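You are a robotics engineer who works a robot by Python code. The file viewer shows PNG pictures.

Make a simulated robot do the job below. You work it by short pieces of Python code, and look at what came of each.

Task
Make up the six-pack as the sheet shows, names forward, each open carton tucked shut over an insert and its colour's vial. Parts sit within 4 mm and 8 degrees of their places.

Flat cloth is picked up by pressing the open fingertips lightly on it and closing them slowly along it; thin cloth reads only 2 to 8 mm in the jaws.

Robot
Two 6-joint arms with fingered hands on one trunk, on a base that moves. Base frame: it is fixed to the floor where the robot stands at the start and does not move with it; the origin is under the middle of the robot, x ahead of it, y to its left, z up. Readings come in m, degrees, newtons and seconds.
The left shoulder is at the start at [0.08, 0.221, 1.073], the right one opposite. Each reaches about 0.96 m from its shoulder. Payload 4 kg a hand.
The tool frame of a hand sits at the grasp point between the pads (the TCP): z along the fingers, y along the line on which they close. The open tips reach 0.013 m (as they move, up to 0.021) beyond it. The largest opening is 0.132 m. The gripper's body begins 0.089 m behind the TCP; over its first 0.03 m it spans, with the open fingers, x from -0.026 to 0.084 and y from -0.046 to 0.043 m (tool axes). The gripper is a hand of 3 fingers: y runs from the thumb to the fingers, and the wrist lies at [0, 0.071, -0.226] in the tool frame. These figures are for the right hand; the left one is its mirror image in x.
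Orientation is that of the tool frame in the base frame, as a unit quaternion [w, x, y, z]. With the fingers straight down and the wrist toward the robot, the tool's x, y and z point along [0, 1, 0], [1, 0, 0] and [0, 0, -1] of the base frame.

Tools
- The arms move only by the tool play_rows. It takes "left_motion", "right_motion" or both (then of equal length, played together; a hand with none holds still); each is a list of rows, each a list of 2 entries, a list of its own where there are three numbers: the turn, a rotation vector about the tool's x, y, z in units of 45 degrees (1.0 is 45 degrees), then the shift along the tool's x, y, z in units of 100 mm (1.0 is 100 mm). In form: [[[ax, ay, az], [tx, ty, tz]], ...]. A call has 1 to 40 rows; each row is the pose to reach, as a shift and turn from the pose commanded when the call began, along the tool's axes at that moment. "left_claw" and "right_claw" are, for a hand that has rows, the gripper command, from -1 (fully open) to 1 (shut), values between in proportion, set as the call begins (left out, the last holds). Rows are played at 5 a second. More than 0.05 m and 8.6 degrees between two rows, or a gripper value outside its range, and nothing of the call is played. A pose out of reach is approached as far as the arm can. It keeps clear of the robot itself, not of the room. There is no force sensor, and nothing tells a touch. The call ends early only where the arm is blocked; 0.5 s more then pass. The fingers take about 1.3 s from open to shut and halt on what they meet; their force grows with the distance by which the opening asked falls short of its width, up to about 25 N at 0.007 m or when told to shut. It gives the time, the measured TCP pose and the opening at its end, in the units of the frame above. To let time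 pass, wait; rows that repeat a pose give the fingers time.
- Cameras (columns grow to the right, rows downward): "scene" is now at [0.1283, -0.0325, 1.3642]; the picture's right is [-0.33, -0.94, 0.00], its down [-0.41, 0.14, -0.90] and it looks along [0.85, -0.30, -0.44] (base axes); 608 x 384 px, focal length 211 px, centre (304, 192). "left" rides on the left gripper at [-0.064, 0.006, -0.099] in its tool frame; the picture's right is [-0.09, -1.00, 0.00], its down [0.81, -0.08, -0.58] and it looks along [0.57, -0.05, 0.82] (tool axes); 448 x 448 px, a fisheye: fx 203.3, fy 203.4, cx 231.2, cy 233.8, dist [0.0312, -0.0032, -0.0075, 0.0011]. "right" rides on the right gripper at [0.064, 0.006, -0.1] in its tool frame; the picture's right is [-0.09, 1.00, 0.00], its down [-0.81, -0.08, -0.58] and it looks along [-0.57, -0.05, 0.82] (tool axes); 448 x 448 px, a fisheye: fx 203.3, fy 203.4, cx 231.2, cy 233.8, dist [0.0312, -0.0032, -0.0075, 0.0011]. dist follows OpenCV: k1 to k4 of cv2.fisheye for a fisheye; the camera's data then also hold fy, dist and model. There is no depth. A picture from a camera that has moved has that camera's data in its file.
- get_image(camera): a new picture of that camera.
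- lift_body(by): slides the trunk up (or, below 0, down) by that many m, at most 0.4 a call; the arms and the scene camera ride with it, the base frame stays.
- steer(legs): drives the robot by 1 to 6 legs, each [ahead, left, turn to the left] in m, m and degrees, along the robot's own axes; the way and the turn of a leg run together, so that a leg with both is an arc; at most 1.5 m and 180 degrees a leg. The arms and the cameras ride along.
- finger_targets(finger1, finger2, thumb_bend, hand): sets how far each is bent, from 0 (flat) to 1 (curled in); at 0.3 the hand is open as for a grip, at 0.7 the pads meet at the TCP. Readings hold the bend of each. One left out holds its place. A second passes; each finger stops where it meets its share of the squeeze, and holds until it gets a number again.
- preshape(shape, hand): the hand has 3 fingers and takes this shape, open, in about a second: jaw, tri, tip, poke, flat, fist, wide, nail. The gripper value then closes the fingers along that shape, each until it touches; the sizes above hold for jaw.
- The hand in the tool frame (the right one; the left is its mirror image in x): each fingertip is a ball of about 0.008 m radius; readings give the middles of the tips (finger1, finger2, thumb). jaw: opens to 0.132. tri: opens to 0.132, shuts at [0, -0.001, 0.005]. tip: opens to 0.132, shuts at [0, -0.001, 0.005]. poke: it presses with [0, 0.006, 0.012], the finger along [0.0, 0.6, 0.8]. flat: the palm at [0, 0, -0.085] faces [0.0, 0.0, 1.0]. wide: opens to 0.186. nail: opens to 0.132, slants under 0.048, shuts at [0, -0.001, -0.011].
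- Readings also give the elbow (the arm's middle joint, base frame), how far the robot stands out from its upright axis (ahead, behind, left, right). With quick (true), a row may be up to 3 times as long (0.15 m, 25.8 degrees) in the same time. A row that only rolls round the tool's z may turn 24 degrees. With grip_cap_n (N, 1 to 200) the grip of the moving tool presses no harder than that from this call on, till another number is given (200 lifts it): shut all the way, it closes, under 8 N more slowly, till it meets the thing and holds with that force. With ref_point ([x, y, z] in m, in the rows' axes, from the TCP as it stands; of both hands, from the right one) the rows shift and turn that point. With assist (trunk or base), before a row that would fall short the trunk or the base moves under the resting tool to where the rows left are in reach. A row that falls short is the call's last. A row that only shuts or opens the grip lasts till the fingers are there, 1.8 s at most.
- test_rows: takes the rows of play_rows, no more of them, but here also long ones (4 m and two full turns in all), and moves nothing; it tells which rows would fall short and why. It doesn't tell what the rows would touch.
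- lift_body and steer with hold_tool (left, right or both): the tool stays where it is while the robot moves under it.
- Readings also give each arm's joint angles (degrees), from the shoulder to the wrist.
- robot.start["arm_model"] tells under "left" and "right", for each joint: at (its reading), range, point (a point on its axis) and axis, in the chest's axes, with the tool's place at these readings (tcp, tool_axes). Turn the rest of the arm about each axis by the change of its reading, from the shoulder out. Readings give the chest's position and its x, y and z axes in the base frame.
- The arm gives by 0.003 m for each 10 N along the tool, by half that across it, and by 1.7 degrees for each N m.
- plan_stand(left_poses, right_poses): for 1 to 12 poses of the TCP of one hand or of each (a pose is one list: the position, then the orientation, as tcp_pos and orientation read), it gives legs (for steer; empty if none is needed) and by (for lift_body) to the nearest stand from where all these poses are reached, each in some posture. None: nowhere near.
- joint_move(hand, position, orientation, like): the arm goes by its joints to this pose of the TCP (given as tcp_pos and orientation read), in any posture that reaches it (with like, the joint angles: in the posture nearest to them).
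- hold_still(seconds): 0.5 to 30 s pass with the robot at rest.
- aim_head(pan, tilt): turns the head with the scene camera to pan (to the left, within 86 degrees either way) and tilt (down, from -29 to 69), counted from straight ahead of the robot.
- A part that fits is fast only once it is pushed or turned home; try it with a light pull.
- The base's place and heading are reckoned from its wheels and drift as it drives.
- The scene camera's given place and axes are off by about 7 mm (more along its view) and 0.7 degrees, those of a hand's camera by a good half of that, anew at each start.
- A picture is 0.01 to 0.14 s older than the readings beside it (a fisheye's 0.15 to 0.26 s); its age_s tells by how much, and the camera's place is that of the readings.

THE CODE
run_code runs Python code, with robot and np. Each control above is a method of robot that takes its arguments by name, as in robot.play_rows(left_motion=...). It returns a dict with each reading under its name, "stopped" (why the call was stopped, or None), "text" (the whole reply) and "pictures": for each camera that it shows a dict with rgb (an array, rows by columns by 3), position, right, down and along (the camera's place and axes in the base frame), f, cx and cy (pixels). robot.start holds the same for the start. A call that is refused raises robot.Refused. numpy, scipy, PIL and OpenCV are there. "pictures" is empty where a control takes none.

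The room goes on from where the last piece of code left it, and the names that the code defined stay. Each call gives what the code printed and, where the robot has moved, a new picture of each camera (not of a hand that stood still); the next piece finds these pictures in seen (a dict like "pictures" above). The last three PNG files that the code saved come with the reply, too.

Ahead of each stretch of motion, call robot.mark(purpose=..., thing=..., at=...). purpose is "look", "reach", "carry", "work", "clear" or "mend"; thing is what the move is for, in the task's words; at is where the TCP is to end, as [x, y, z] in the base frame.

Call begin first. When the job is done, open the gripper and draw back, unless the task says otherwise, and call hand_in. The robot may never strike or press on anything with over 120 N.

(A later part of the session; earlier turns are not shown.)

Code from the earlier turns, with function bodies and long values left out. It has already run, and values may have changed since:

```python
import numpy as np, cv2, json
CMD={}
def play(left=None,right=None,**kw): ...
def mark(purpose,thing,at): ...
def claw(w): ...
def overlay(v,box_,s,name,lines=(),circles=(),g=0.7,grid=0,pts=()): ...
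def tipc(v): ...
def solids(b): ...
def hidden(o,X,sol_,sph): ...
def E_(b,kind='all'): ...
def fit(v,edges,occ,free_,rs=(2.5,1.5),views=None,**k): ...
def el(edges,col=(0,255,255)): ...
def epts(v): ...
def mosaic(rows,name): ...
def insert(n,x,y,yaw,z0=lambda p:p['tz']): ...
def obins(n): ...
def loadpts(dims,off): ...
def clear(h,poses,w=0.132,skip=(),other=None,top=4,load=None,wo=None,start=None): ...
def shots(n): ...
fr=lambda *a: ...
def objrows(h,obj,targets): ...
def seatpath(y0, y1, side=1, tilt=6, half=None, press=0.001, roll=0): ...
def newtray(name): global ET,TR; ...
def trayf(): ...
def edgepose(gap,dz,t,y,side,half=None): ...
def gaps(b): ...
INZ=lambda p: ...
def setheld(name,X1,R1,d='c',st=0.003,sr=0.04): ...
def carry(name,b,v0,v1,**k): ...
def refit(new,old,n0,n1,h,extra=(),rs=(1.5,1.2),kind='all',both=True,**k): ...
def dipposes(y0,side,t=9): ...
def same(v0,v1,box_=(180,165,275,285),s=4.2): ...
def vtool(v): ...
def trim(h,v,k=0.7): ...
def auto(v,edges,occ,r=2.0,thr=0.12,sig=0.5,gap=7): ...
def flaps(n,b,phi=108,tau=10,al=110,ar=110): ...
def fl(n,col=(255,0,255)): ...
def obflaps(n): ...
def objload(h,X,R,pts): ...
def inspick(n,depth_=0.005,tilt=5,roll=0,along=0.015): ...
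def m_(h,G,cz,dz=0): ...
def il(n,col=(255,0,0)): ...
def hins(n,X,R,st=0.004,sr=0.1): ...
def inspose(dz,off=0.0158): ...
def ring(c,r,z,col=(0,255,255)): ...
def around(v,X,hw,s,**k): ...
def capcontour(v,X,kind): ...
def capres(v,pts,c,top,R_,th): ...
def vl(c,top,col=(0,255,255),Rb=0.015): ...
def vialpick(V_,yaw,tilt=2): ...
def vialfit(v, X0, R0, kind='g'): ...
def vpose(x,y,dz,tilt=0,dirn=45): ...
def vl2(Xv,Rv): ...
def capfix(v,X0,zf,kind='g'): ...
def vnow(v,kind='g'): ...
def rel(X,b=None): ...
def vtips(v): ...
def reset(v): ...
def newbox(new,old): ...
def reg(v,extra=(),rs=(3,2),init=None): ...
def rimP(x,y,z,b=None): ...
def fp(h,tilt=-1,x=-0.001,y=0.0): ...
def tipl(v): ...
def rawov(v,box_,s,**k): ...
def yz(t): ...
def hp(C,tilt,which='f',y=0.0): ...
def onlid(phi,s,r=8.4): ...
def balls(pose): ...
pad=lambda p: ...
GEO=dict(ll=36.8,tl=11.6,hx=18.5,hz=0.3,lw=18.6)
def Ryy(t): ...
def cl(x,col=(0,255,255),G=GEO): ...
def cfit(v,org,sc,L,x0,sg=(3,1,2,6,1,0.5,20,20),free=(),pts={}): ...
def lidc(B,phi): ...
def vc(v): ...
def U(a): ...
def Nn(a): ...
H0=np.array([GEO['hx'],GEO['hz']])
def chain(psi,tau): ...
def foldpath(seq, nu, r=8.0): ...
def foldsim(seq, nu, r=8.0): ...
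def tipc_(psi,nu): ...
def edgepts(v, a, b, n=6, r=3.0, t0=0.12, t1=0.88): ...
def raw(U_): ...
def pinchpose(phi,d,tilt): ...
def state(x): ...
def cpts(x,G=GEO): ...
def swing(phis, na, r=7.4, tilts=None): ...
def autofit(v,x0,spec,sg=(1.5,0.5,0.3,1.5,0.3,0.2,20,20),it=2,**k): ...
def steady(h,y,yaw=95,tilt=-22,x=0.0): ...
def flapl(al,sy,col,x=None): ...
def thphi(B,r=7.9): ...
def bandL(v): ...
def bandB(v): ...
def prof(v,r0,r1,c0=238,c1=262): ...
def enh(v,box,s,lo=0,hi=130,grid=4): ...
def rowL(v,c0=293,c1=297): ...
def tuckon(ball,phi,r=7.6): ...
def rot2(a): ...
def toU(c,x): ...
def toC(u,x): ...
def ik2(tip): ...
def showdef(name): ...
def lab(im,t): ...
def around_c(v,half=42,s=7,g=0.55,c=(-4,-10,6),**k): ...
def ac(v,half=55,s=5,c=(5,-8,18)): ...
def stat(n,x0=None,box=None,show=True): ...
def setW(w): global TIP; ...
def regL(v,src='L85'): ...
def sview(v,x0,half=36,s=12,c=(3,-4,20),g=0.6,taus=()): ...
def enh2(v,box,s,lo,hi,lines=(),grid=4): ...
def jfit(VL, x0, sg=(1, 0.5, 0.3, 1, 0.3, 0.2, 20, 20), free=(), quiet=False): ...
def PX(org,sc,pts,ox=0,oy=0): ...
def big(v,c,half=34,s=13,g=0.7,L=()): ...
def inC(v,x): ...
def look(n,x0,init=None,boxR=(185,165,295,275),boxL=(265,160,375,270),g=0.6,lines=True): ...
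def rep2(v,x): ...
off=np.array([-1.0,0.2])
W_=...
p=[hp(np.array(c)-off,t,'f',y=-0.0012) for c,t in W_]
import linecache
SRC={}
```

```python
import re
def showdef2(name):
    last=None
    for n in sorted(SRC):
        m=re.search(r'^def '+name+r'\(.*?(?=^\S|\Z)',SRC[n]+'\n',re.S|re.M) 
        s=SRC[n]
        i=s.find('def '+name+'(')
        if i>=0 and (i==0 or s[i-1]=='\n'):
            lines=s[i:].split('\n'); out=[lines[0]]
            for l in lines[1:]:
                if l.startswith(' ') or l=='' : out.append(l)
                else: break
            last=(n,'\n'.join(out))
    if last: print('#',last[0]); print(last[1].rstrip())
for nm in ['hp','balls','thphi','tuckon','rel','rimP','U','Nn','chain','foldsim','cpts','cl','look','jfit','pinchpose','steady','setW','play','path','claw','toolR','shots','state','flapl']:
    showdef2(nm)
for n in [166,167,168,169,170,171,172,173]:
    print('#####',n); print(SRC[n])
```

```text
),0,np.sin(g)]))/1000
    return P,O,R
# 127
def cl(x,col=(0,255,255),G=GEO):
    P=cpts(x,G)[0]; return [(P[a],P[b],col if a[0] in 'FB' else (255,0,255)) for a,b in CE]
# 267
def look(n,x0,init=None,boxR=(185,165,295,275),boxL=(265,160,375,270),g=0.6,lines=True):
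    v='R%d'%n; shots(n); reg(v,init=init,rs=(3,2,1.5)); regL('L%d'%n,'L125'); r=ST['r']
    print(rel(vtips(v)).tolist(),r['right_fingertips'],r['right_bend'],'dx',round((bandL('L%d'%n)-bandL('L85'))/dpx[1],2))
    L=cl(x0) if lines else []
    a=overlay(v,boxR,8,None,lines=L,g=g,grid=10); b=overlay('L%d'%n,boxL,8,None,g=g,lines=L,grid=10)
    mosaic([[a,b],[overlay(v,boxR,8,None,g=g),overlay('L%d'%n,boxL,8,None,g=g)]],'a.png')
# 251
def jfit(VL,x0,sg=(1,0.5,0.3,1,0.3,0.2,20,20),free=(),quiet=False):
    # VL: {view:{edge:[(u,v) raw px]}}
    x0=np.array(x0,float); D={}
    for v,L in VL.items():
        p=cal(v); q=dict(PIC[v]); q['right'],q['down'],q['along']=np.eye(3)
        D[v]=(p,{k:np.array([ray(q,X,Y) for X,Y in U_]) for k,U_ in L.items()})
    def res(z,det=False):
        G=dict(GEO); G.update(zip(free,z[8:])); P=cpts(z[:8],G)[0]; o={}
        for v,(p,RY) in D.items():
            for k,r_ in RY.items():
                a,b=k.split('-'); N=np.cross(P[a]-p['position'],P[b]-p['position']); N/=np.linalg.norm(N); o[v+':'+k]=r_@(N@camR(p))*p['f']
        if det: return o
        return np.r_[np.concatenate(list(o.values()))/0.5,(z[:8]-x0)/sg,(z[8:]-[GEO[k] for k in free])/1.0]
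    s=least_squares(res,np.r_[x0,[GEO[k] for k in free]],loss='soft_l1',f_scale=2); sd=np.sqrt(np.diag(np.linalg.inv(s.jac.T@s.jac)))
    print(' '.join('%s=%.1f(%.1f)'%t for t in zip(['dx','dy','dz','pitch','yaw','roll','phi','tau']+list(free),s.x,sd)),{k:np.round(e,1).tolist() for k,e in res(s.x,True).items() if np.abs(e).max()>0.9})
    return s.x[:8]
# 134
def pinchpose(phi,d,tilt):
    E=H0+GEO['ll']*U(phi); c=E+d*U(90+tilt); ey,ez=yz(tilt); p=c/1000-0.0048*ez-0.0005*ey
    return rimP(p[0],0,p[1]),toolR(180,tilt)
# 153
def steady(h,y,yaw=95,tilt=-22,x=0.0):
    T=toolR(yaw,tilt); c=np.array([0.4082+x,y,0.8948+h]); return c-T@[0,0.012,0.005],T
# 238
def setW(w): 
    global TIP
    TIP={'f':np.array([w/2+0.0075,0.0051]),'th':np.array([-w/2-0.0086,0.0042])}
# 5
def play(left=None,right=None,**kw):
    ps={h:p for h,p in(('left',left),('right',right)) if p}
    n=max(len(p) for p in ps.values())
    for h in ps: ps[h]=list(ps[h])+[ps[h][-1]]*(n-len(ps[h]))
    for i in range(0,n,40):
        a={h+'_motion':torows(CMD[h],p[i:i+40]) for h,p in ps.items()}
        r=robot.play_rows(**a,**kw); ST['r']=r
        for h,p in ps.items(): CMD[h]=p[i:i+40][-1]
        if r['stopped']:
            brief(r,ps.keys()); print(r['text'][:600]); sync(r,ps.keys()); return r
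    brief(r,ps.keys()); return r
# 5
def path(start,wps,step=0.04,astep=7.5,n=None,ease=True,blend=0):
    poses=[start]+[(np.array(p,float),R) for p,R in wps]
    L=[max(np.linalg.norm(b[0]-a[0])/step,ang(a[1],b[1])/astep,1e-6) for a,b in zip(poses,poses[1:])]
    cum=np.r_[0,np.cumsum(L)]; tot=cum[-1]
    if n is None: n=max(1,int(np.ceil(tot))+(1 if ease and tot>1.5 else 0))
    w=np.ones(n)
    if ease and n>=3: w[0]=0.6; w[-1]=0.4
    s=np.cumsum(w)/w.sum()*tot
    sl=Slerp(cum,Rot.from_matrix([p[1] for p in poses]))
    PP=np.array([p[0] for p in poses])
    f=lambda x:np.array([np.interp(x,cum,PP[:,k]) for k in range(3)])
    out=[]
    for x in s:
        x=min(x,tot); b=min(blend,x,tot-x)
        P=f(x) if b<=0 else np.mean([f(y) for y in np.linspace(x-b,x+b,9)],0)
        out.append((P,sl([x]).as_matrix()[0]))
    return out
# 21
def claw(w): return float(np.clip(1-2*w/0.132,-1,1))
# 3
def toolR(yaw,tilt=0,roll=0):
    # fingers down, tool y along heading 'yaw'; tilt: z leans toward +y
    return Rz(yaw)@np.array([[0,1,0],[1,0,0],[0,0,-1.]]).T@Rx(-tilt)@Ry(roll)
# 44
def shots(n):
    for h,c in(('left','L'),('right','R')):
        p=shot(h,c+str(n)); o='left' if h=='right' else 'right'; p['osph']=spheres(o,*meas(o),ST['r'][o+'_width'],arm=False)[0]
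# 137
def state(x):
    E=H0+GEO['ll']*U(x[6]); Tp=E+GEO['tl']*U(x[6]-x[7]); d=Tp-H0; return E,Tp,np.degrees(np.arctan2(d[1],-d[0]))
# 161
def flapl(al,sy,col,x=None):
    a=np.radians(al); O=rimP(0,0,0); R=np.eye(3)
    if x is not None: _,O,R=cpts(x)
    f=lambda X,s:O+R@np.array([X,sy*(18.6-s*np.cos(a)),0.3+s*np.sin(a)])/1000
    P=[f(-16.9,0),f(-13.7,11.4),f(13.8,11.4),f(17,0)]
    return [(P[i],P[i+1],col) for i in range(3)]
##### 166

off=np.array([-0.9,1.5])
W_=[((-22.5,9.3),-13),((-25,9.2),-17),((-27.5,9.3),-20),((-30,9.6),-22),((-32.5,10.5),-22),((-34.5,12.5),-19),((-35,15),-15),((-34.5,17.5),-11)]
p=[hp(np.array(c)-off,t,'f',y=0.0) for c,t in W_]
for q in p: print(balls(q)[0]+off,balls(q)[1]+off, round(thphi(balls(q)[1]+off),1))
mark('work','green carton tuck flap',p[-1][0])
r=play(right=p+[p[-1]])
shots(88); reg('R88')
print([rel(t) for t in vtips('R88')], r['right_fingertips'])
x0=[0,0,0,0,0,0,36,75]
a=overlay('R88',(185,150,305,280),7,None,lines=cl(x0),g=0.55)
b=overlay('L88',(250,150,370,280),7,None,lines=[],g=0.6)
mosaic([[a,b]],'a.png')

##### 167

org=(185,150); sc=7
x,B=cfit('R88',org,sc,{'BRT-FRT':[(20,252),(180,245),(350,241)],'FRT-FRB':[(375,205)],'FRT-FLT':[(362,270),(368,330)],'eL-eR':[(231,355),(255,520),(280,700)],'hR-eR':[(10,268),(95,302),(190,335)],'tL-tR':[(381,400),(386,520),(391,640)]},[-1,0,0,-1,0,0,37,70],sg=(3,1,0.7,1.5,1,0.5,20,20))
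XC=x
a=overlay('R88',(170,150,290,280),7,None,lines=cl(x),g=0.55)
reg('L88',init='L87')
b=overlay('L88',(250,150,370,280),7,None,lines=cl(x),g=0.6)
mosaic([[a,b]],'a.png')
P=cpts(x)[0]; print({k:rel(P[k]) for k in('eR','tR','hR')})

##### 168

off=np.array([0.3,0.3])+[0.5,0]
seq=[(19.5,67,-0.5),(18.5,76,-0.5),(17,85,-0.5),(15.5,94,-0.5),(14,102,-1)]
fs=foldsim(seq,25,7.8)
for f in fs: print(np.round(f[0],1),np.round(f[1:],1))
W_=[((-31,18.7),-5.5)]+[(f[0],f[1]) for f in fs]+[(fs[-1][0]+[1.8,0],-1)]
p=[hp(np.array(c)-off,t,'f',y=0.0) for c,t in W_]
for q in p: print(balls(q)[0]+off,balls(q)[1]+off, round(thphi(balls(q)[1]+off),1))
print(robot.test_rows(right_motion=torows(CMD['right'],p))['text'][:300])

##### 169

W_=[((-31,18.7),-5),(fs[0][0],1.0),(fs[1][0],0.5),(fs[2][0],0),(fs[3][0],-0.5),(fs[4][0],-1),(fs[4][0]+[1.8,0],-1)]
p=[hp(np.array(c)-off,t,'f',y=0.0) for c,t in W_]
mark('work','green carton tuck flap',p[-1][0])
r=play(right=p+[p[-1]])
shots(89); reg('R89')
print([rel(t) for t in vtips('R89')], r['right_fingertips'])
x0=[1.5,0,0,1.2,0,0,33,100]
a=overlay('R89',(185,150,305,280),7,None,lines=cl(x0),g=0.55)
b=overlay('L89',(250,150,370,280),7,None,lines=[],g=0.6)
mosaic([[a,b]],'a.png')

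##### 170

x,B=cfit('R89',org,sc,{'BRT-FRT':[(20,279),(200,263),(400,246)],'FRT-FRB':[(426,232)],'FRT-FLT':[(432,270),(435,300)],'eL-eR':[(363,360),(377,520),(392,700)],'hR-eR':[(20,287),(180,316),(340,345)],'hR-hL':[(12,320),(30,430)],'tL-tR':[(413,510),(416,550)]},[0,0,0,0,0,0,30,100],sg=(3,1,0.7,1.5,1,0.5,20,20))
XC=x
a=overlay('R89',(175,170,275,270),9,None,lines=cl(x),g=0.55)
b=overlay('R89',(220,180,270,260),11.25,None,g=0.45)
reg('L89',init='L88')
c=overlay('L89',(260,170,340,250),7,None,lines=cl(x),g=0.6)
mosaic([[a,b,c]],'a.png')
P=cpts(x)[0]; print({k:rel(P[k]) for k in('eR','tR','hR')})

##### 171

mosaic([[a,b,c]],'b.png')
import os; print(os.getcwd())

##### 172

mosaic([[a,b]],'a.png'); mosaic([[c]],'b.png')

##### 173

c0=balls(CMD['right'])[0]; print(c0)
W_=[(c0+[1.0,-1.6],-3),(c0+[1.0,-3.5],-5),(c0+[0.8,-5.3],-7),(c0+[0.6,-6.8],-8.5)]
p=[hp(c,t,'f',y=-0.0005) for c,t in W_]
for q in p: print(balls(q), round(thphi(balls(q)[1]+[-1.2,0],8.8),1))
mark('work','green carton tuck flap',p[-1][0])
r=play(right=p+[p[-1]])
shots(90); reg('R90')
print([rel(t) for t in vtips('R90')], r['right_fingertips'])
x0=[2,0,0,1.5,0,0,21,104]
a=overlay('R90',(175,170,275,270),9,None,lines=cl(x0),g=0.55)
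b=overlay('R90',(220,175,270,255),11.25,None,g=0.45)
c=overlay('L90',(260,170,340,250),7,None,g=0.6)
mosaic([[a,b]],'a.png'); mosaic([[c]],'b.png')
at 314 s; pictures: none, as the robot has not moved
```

```python
for nm in ['hp','balls','thphi','tuckon','rel','rimP','U','Nn','chain','foldsim','cpts']:
    showdef2(nm)
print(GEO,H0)
x0=[0,-1.5,0,0,0,0,60,100]
a=overlay('R143',(175,150,315,290),6,None,lines=cl(x0),g=0.6); b=overlay('L143',(245,140,385,280),6,None,g=0.6,lines=cl(x0))
mosaic([[a,b]],'a.png')
from PIL import Image
im=robot.get_image(camera='scene'); 
pp=im['pictures']['scene']
Image.fromarray(pp['rgb']).resize((1824,1152),Image.LANCZOS).save('b.png')
mosaic([[overlay('R143',(0,0,448,448),2,None,g=0.7),overlay('L143',(0,0,448,448),2,None,g=0.7)]],'c.png')
```

```text
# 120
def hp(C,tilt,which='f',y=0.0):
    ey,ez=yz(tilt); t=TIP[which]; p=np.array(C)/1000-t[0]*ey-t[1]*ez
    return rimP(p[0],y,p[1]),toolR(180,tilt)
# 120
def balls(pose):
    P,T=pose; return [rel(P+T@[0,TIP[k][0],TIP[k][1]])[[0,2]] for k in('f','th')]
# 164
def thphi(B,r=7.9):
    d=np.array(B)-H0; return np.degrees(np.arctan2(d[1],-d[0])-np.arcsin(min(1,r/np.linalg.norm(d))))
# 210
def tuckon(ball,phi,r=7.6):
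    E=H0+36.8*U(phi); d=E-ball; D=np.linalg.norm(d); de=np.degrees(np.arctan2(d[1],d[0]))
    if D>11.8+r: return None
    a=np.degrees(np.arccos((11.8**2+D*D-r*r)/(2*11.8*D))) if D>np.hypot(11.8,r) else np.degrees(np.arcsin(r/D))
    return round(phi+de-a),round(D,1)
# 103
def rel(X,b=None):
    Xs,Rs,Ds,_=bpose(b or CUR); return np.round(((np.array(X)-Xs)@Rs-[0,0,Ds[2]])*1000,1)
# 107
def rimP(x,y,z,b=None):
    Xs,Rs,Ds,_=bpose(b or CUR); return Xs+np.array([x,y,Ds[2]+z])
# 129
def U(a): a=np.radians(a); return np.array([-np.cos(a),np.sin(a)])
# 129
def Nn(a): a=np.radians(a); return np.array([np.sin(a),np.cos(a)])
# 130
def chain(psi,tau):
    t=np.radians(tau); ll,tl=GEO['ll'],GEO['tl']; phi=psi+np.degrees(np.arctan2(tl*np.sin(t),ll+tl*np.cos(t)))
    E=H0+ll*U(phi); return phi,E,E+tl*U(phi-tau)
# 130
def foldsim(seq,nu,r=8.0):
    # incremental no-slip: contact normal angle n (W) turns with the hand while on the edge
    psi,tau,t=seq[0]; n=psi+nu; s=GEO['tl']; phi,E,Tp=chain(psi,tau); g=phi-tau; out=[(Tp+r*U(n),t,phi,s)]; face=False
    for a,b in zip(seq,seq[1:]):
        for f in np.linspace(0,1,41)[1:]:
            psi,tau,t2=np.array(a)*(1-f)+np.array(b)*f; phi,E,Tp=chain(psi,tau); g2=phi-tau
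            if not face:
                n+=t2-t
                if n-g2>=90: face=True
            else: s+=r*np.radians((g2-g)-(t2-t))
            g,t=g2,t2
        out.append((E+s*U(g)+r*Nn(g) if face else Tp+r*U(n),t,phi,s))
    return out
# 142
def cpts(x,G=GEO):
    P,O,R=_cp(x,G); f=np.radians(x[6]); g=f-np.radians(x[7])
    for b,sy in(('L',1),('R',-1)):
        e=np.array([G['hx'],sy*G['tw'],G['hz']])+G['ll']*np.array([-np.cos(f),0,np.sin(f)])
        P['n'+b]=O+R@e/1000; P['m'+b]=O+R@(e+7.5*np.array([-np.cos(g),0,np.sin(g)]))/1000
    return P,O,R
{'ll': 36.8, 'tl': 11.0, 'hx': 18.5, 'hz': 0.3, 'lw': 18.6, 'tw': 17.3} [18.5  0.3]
at 314 s; pictures: a.png, b.png, c.png
```

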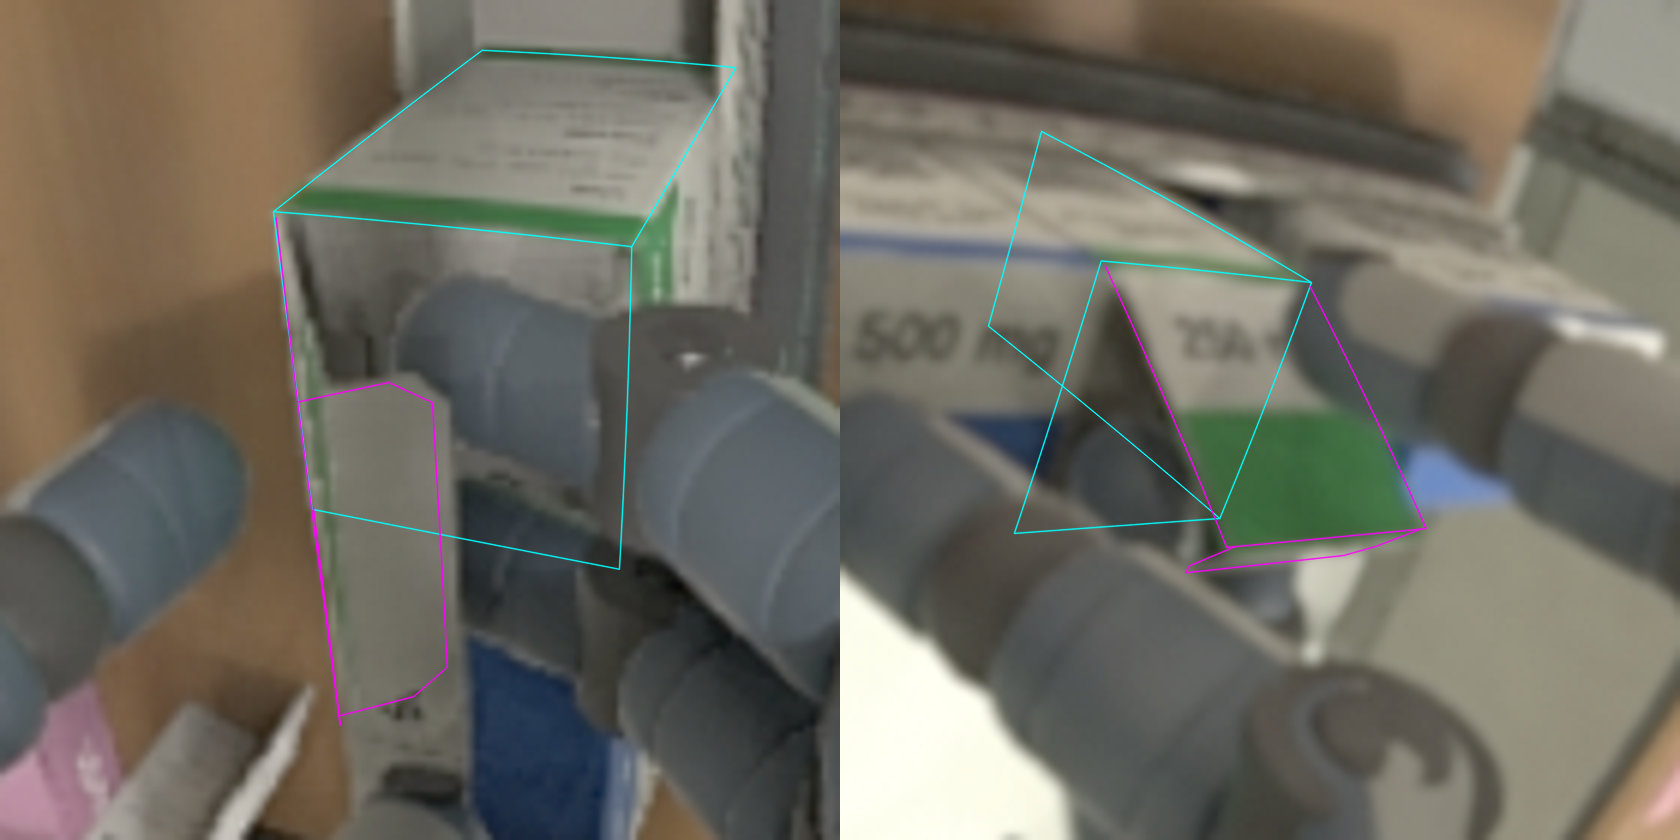

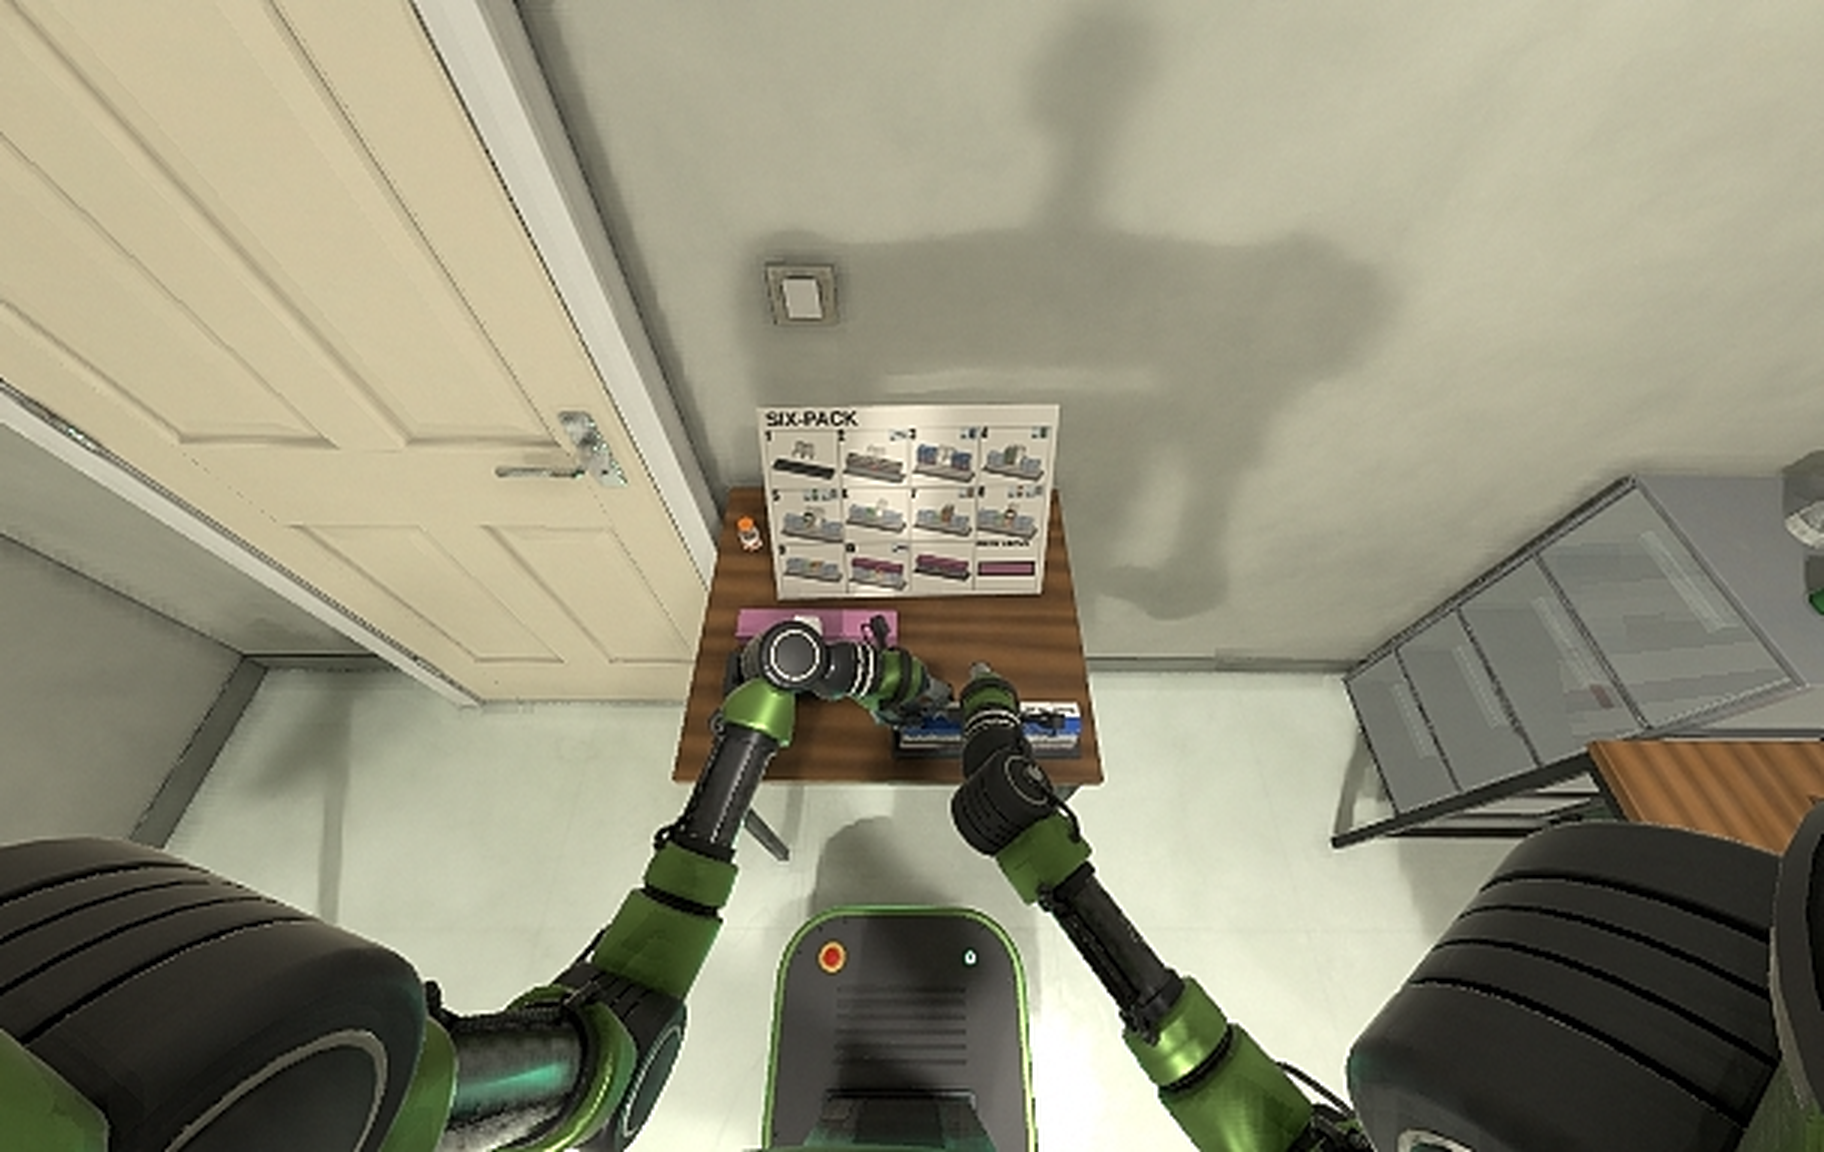

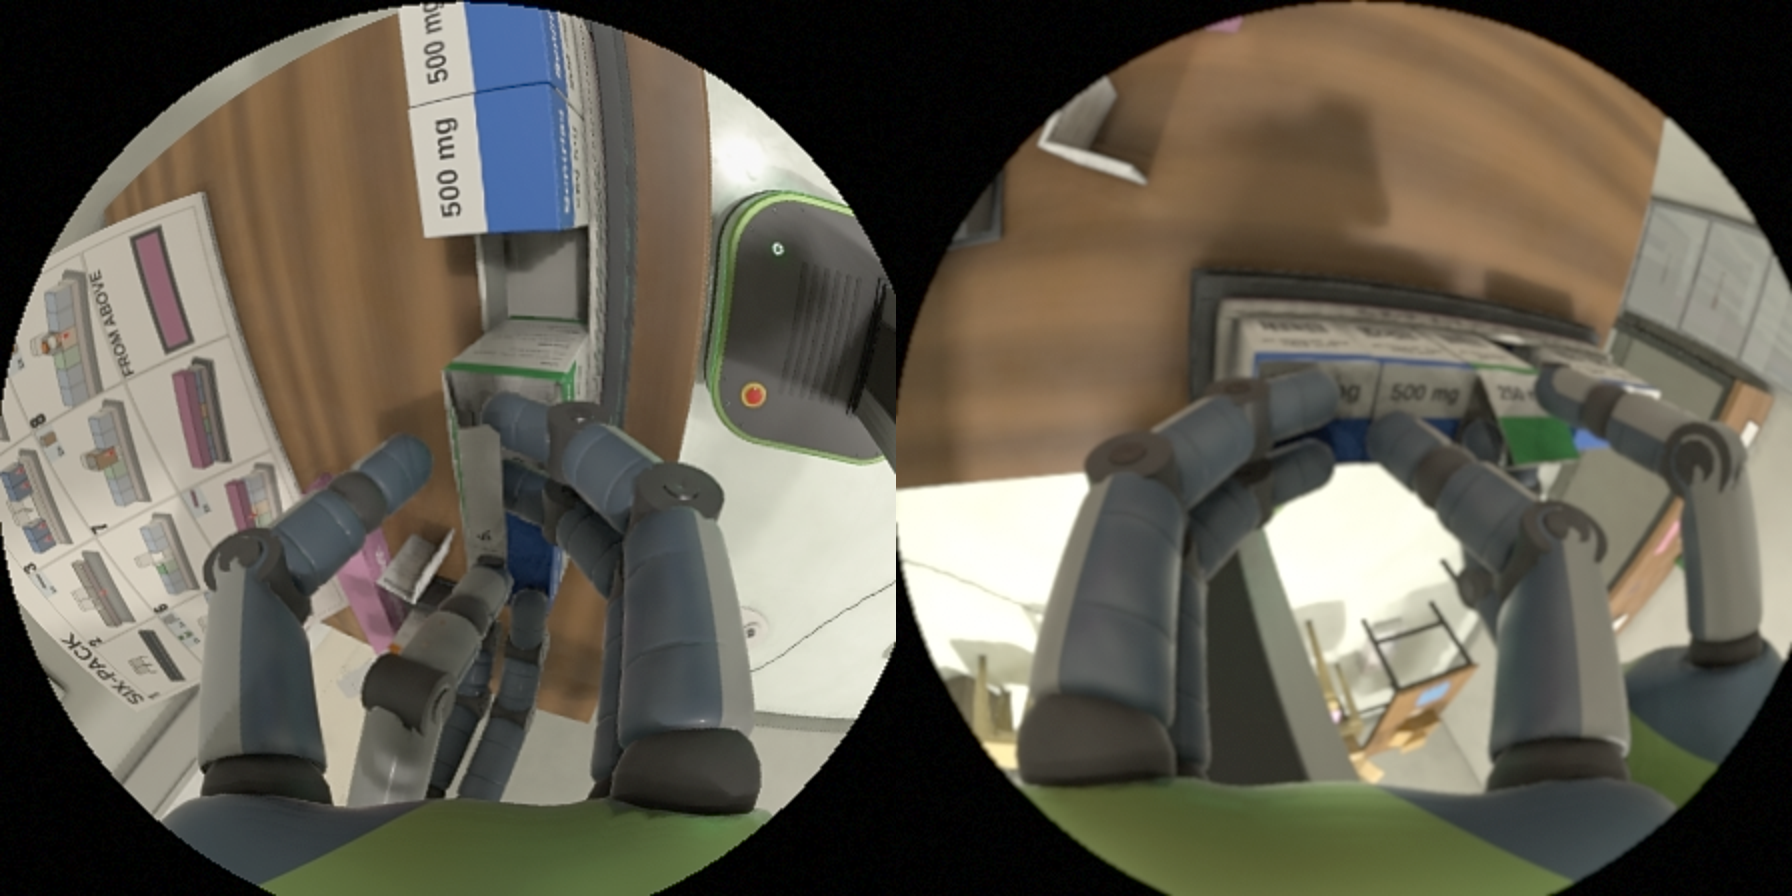

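```python
trim('right','R143',0.6)
print(balls(CMD['right']),rel(CMD['right'][0]))
TIP={'f':np.array([0.0124,0.0052]),'th':np.array([-0.0134,0.0042])}
off=np.array([-0.3,0.2])
W_=[((-6.8,9.7),-23.5),((-9.3,9.6),-21.5),((-12,9.9),-20),((-14.5,10.6),-18.5),((-17,11.4),-17.5),((-19.5,12),-17)]
p=[hp(np.array(c)-off,t,'f',y=-0.0009) for c,t in W_]
for q in p:
    f,t=balls(q); ph=thphi(t+off,8.9); print(f+off,t+off,round(ph,1),tuckon(f+off,ph))
mark('mend','green carton tuck flap',p[-1][0])
r=play(right=p+[p[-1]],right_claw=claw(0.0085))
look(144,[-6,-1.5,1.7,-5,0,0,48,80],'R143',boxR=(180,160,290,270))
```

```text
trim right [ 0.   0.4 -0.2] [ 0.03 -0.4  -0.2 ]
[array([-5. ,  9.4]), array([22.5, 23.4])] [ 6.2 -1.  20.4]
[-6.8  9.7] [16.5 20.9] 59.0 None
[-9.3  9.6] [14.3 20. ] 51.7 None
[-12.    9.9] [11.9 19.7] 45.5 (98, np.float64(17.3))
[-14.5  10.6] [ 9.6 19.7] 40.7 (79, np.float64(14.6))
[-17.   11.4] [ 7.3 20.1] 37.5 (62, np.float64(12.9))
[-19.5  12. ] [ 4.9 20.5] 34.6 (45, np.float64(12.0))
t 315.4 stopped None chest [0.2781, -0.0044, 1.4714]
  right [ 0.3994 -0.0981  0.9162] err mm [-0.6  0.7  1. ] deg 0.3 w 0.0079 q [-33.6, -24.7, 0.0, 120.5, -37.0, -50.2, -134.2]
R144 t0=-1.7(0.2) r0=0.1(0.1) t1=-0.3(0.3) r1=0.2(0.1) t2=1.7(0.2) r2=-0.2(0.1)
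[[-16.4, -12.1, 11.9], [-15.5, 11.1, 13.9], [4.1, -1.0, 20.5]] [[0.0117, 0.0108, 0.0053], [-0.0115, 0.0093, 0.0037], [0.0005, -0.0114, 0.0031]] [0.68, 0.69, 0.68] dx -4.99
at 315 s; pictures: scene, right, a.png
```

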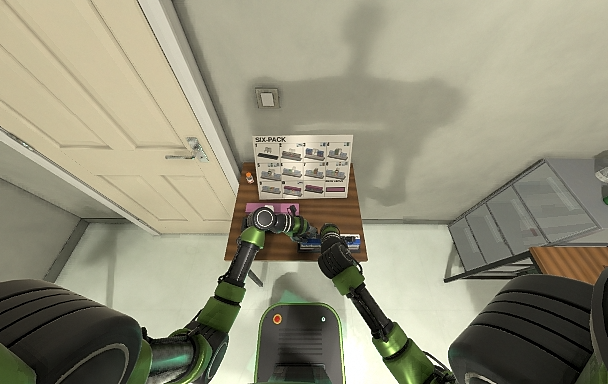

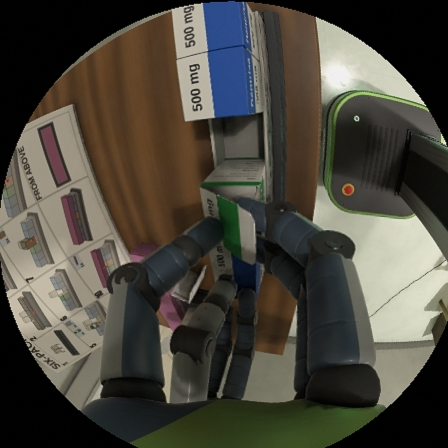

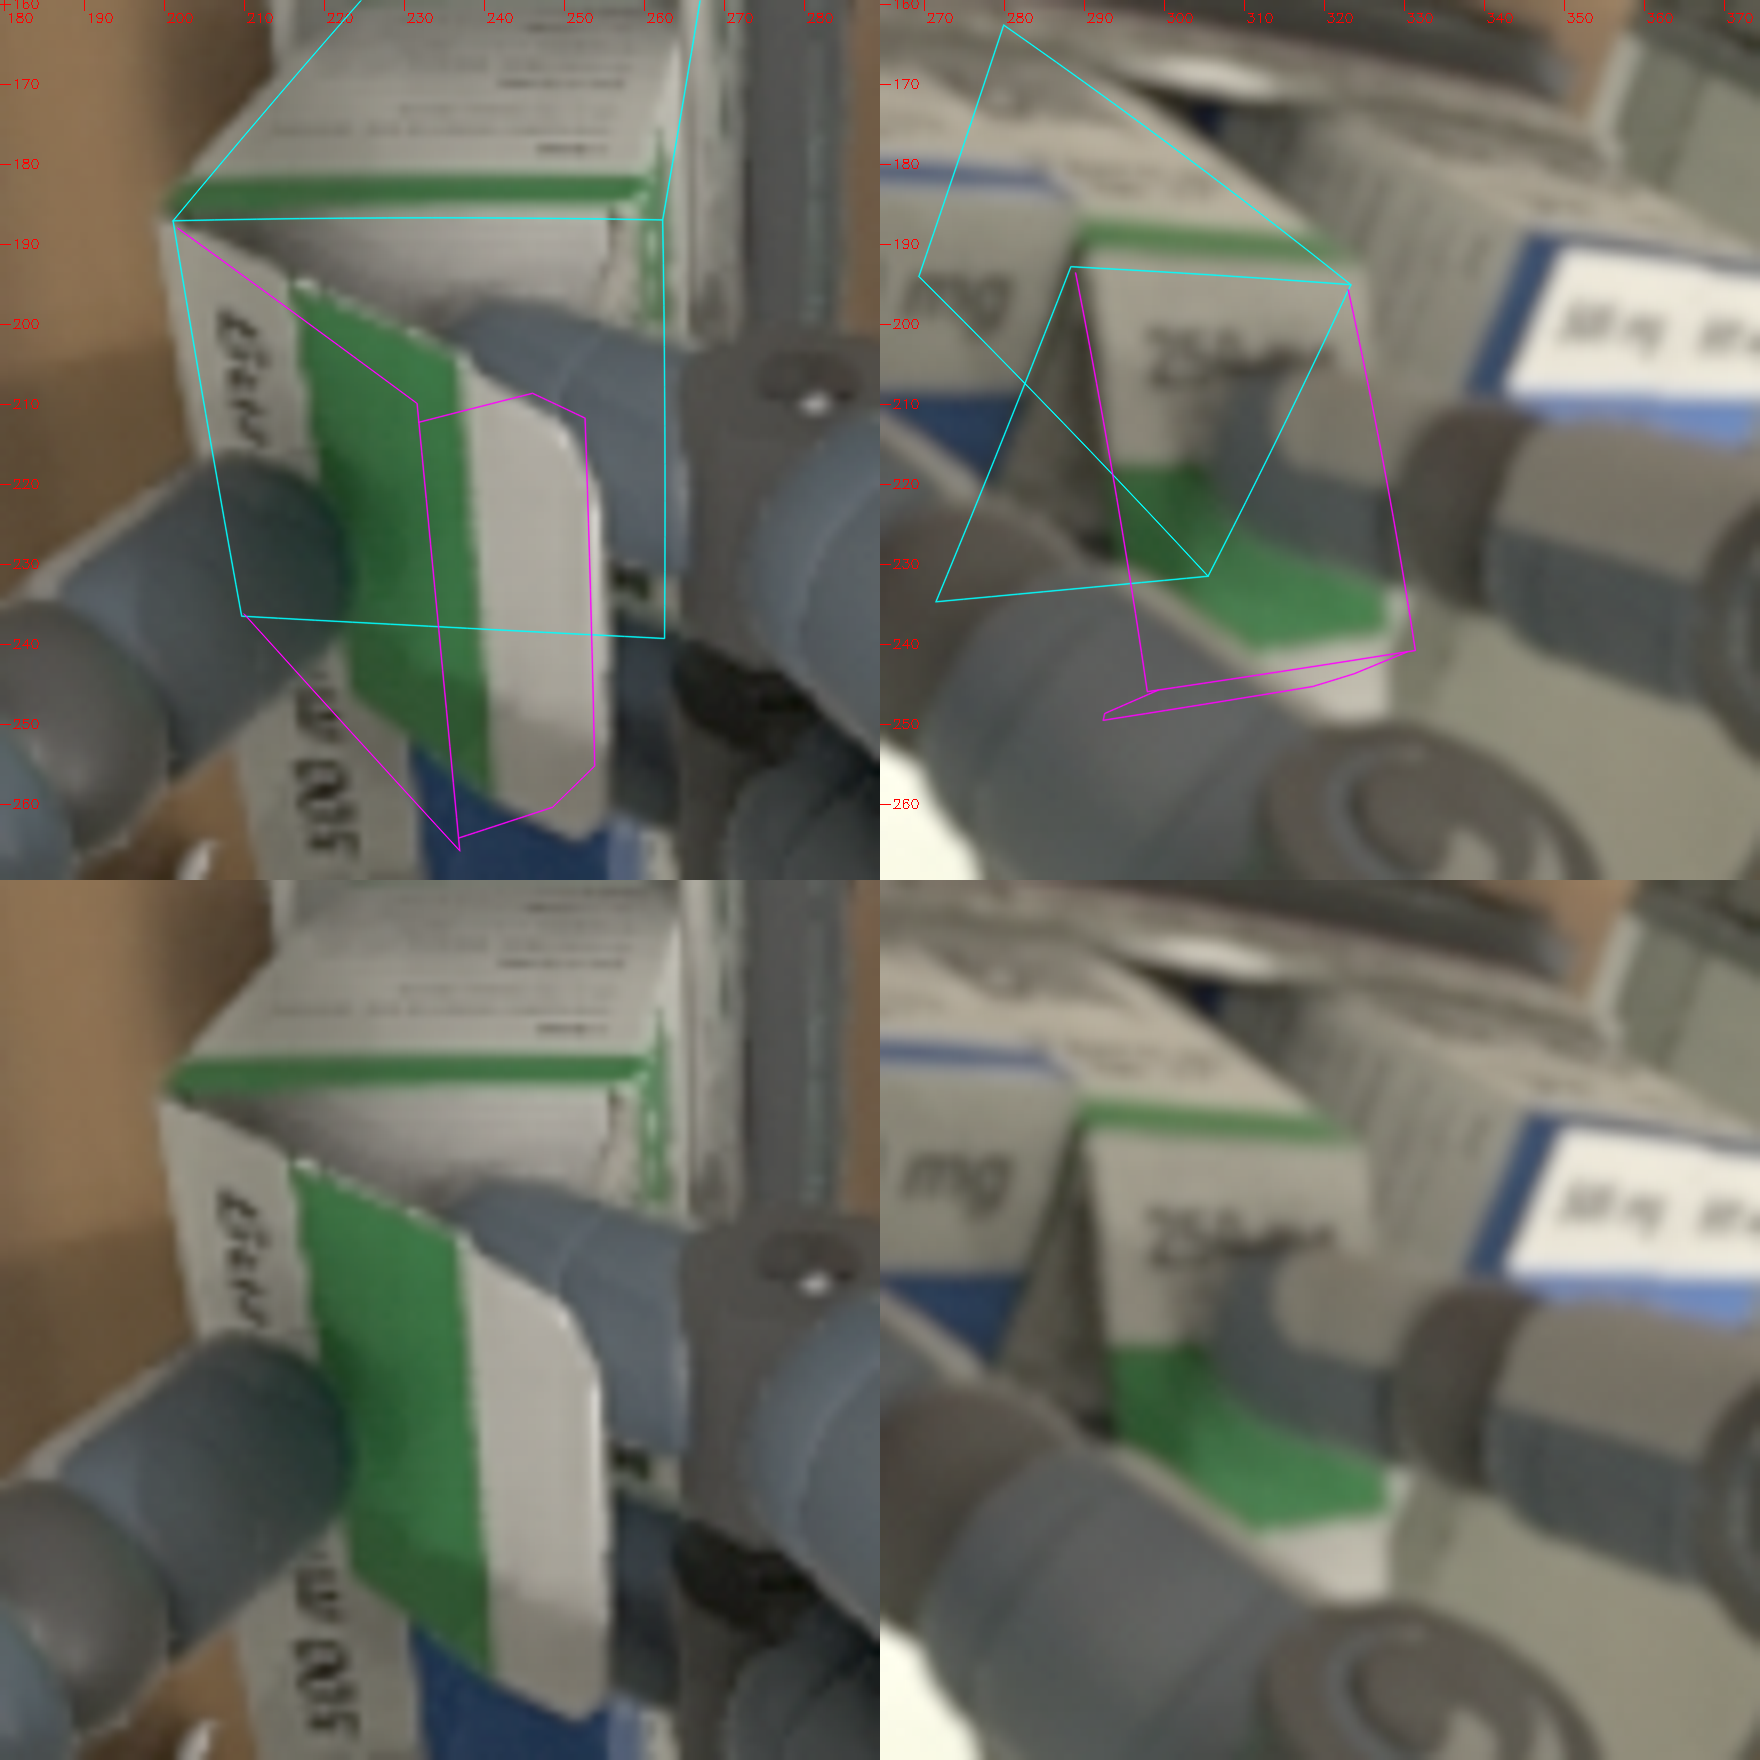

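```python
o=(180,160); ol=(265,160)
VL={'R144':{'BRT-FRT':PX(o,8,[(200,213),(400,204),(620,202)]),'hR-hL':PX(o,8,[(165,240),(195,420)]),'FRT-FLT':PX(o,8,[(640,240),(645,310)]),'eL-eR':PX(o,8,[(460,380),(476,570),(494,780)]),'tL-tR':PX(o,8,[(603,520),(608,650),(610,790)]),'nR-mR':PX(o,8,[(480,380),(540,412)]),'hR-eR':PX(o,8,[(230,250),(330,298),(440,348)]),'hL-eL':PX(o,8,[(380,715),(470,785)])},
    'L144':{'eL-eR':PX(ol,8,[(1270,650),(1380,630)],880),'hL-eL':PX(ol,8,[(1090,280),(1105,400),(1120,520)],880),'hR-hL':PX(ol,8,[(1110,247),(1330,262)],880),'hR-eR':PX(ol,8,[(1366,280),(1375,360)],880)}}
x144=jfit(VL,[-5,-1.5,1.7,-5,0,0,42,30],sg=(2,1.5,1,2,1,1.5,20,30),free=('tl',))
rep2('R144',x144)
x144=jfit(VL,[-5,-1.5,1.7,-5,0,0,42,30],sg=(2,1.5,1,2,1,1.5,20,30))
rep2('R144',x144)
L=cl(x144)
mosaic([[overlay('R144',(180,160,290,270),8,None,lines=L,g=0.6),overlay('L144',(265,160,375,270),8,None,g=0.6,lines=L)]],'a.png')
print(balls(CMD['right']))
```

```text
dx=-4.1(0.2) dy=-2.6(0.2) dz=1.4(0.4) pitch=-5.0(1.1) yaw=0.1(0.4) roll=-0.2(0.5) phi=39.8(1.1) tau=4.0(3.7) tl=11.8(0.7) {'R144:BRT-FRT': [1.0, 0.2, -0.1], 'L144:hL-eL': [0.1, -0.4, -1.1]}
balls [[-11.3, -9.7, 11.6], [-10.3, 13.5, 13.5], [9.9, 1.6, 18.4]] E [-9.8 23.8] tip [-18.7  30.3] psi 38.9 tipdist [np.float64(20.1), np.float64(18.8)] along/normal [[-5.9, -10.8], [-5.6, -8.7]] thumb n 8.4
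dx=-4.1(0.2) dy=-2.6(0.2) dz=1.4(0.4) pitch=-5.1(1.1) yaw=-0.0(0.3) roll=-0.4(0.5) phi=39.8(1.0) tau=8.2(1.9) {'R144:BRT-FRT': [1.0, 0.2, -0.1], 'L144:hL-eL': [0.1, -0.4, -1.2], 'L144:hR-hL': [0.7, 1.0]}
balls [[-11.3, -9.7, 11.5], [-10.2, 13.5, 13.6], [9.9, 1.6, 18.4]] E [-9.8 23.9] tip [-19.1  29.6] psi 37.9 tipdist [np.float64(19.8), np.float64(18.4)] along/normal [[-5.2, -11.3], [-5.0, -9.0]] thumb n 8.4
[array([-19.2,  11.8]), array([ 5.2, 20.3])]
at 315 s; pictures: a.png
```

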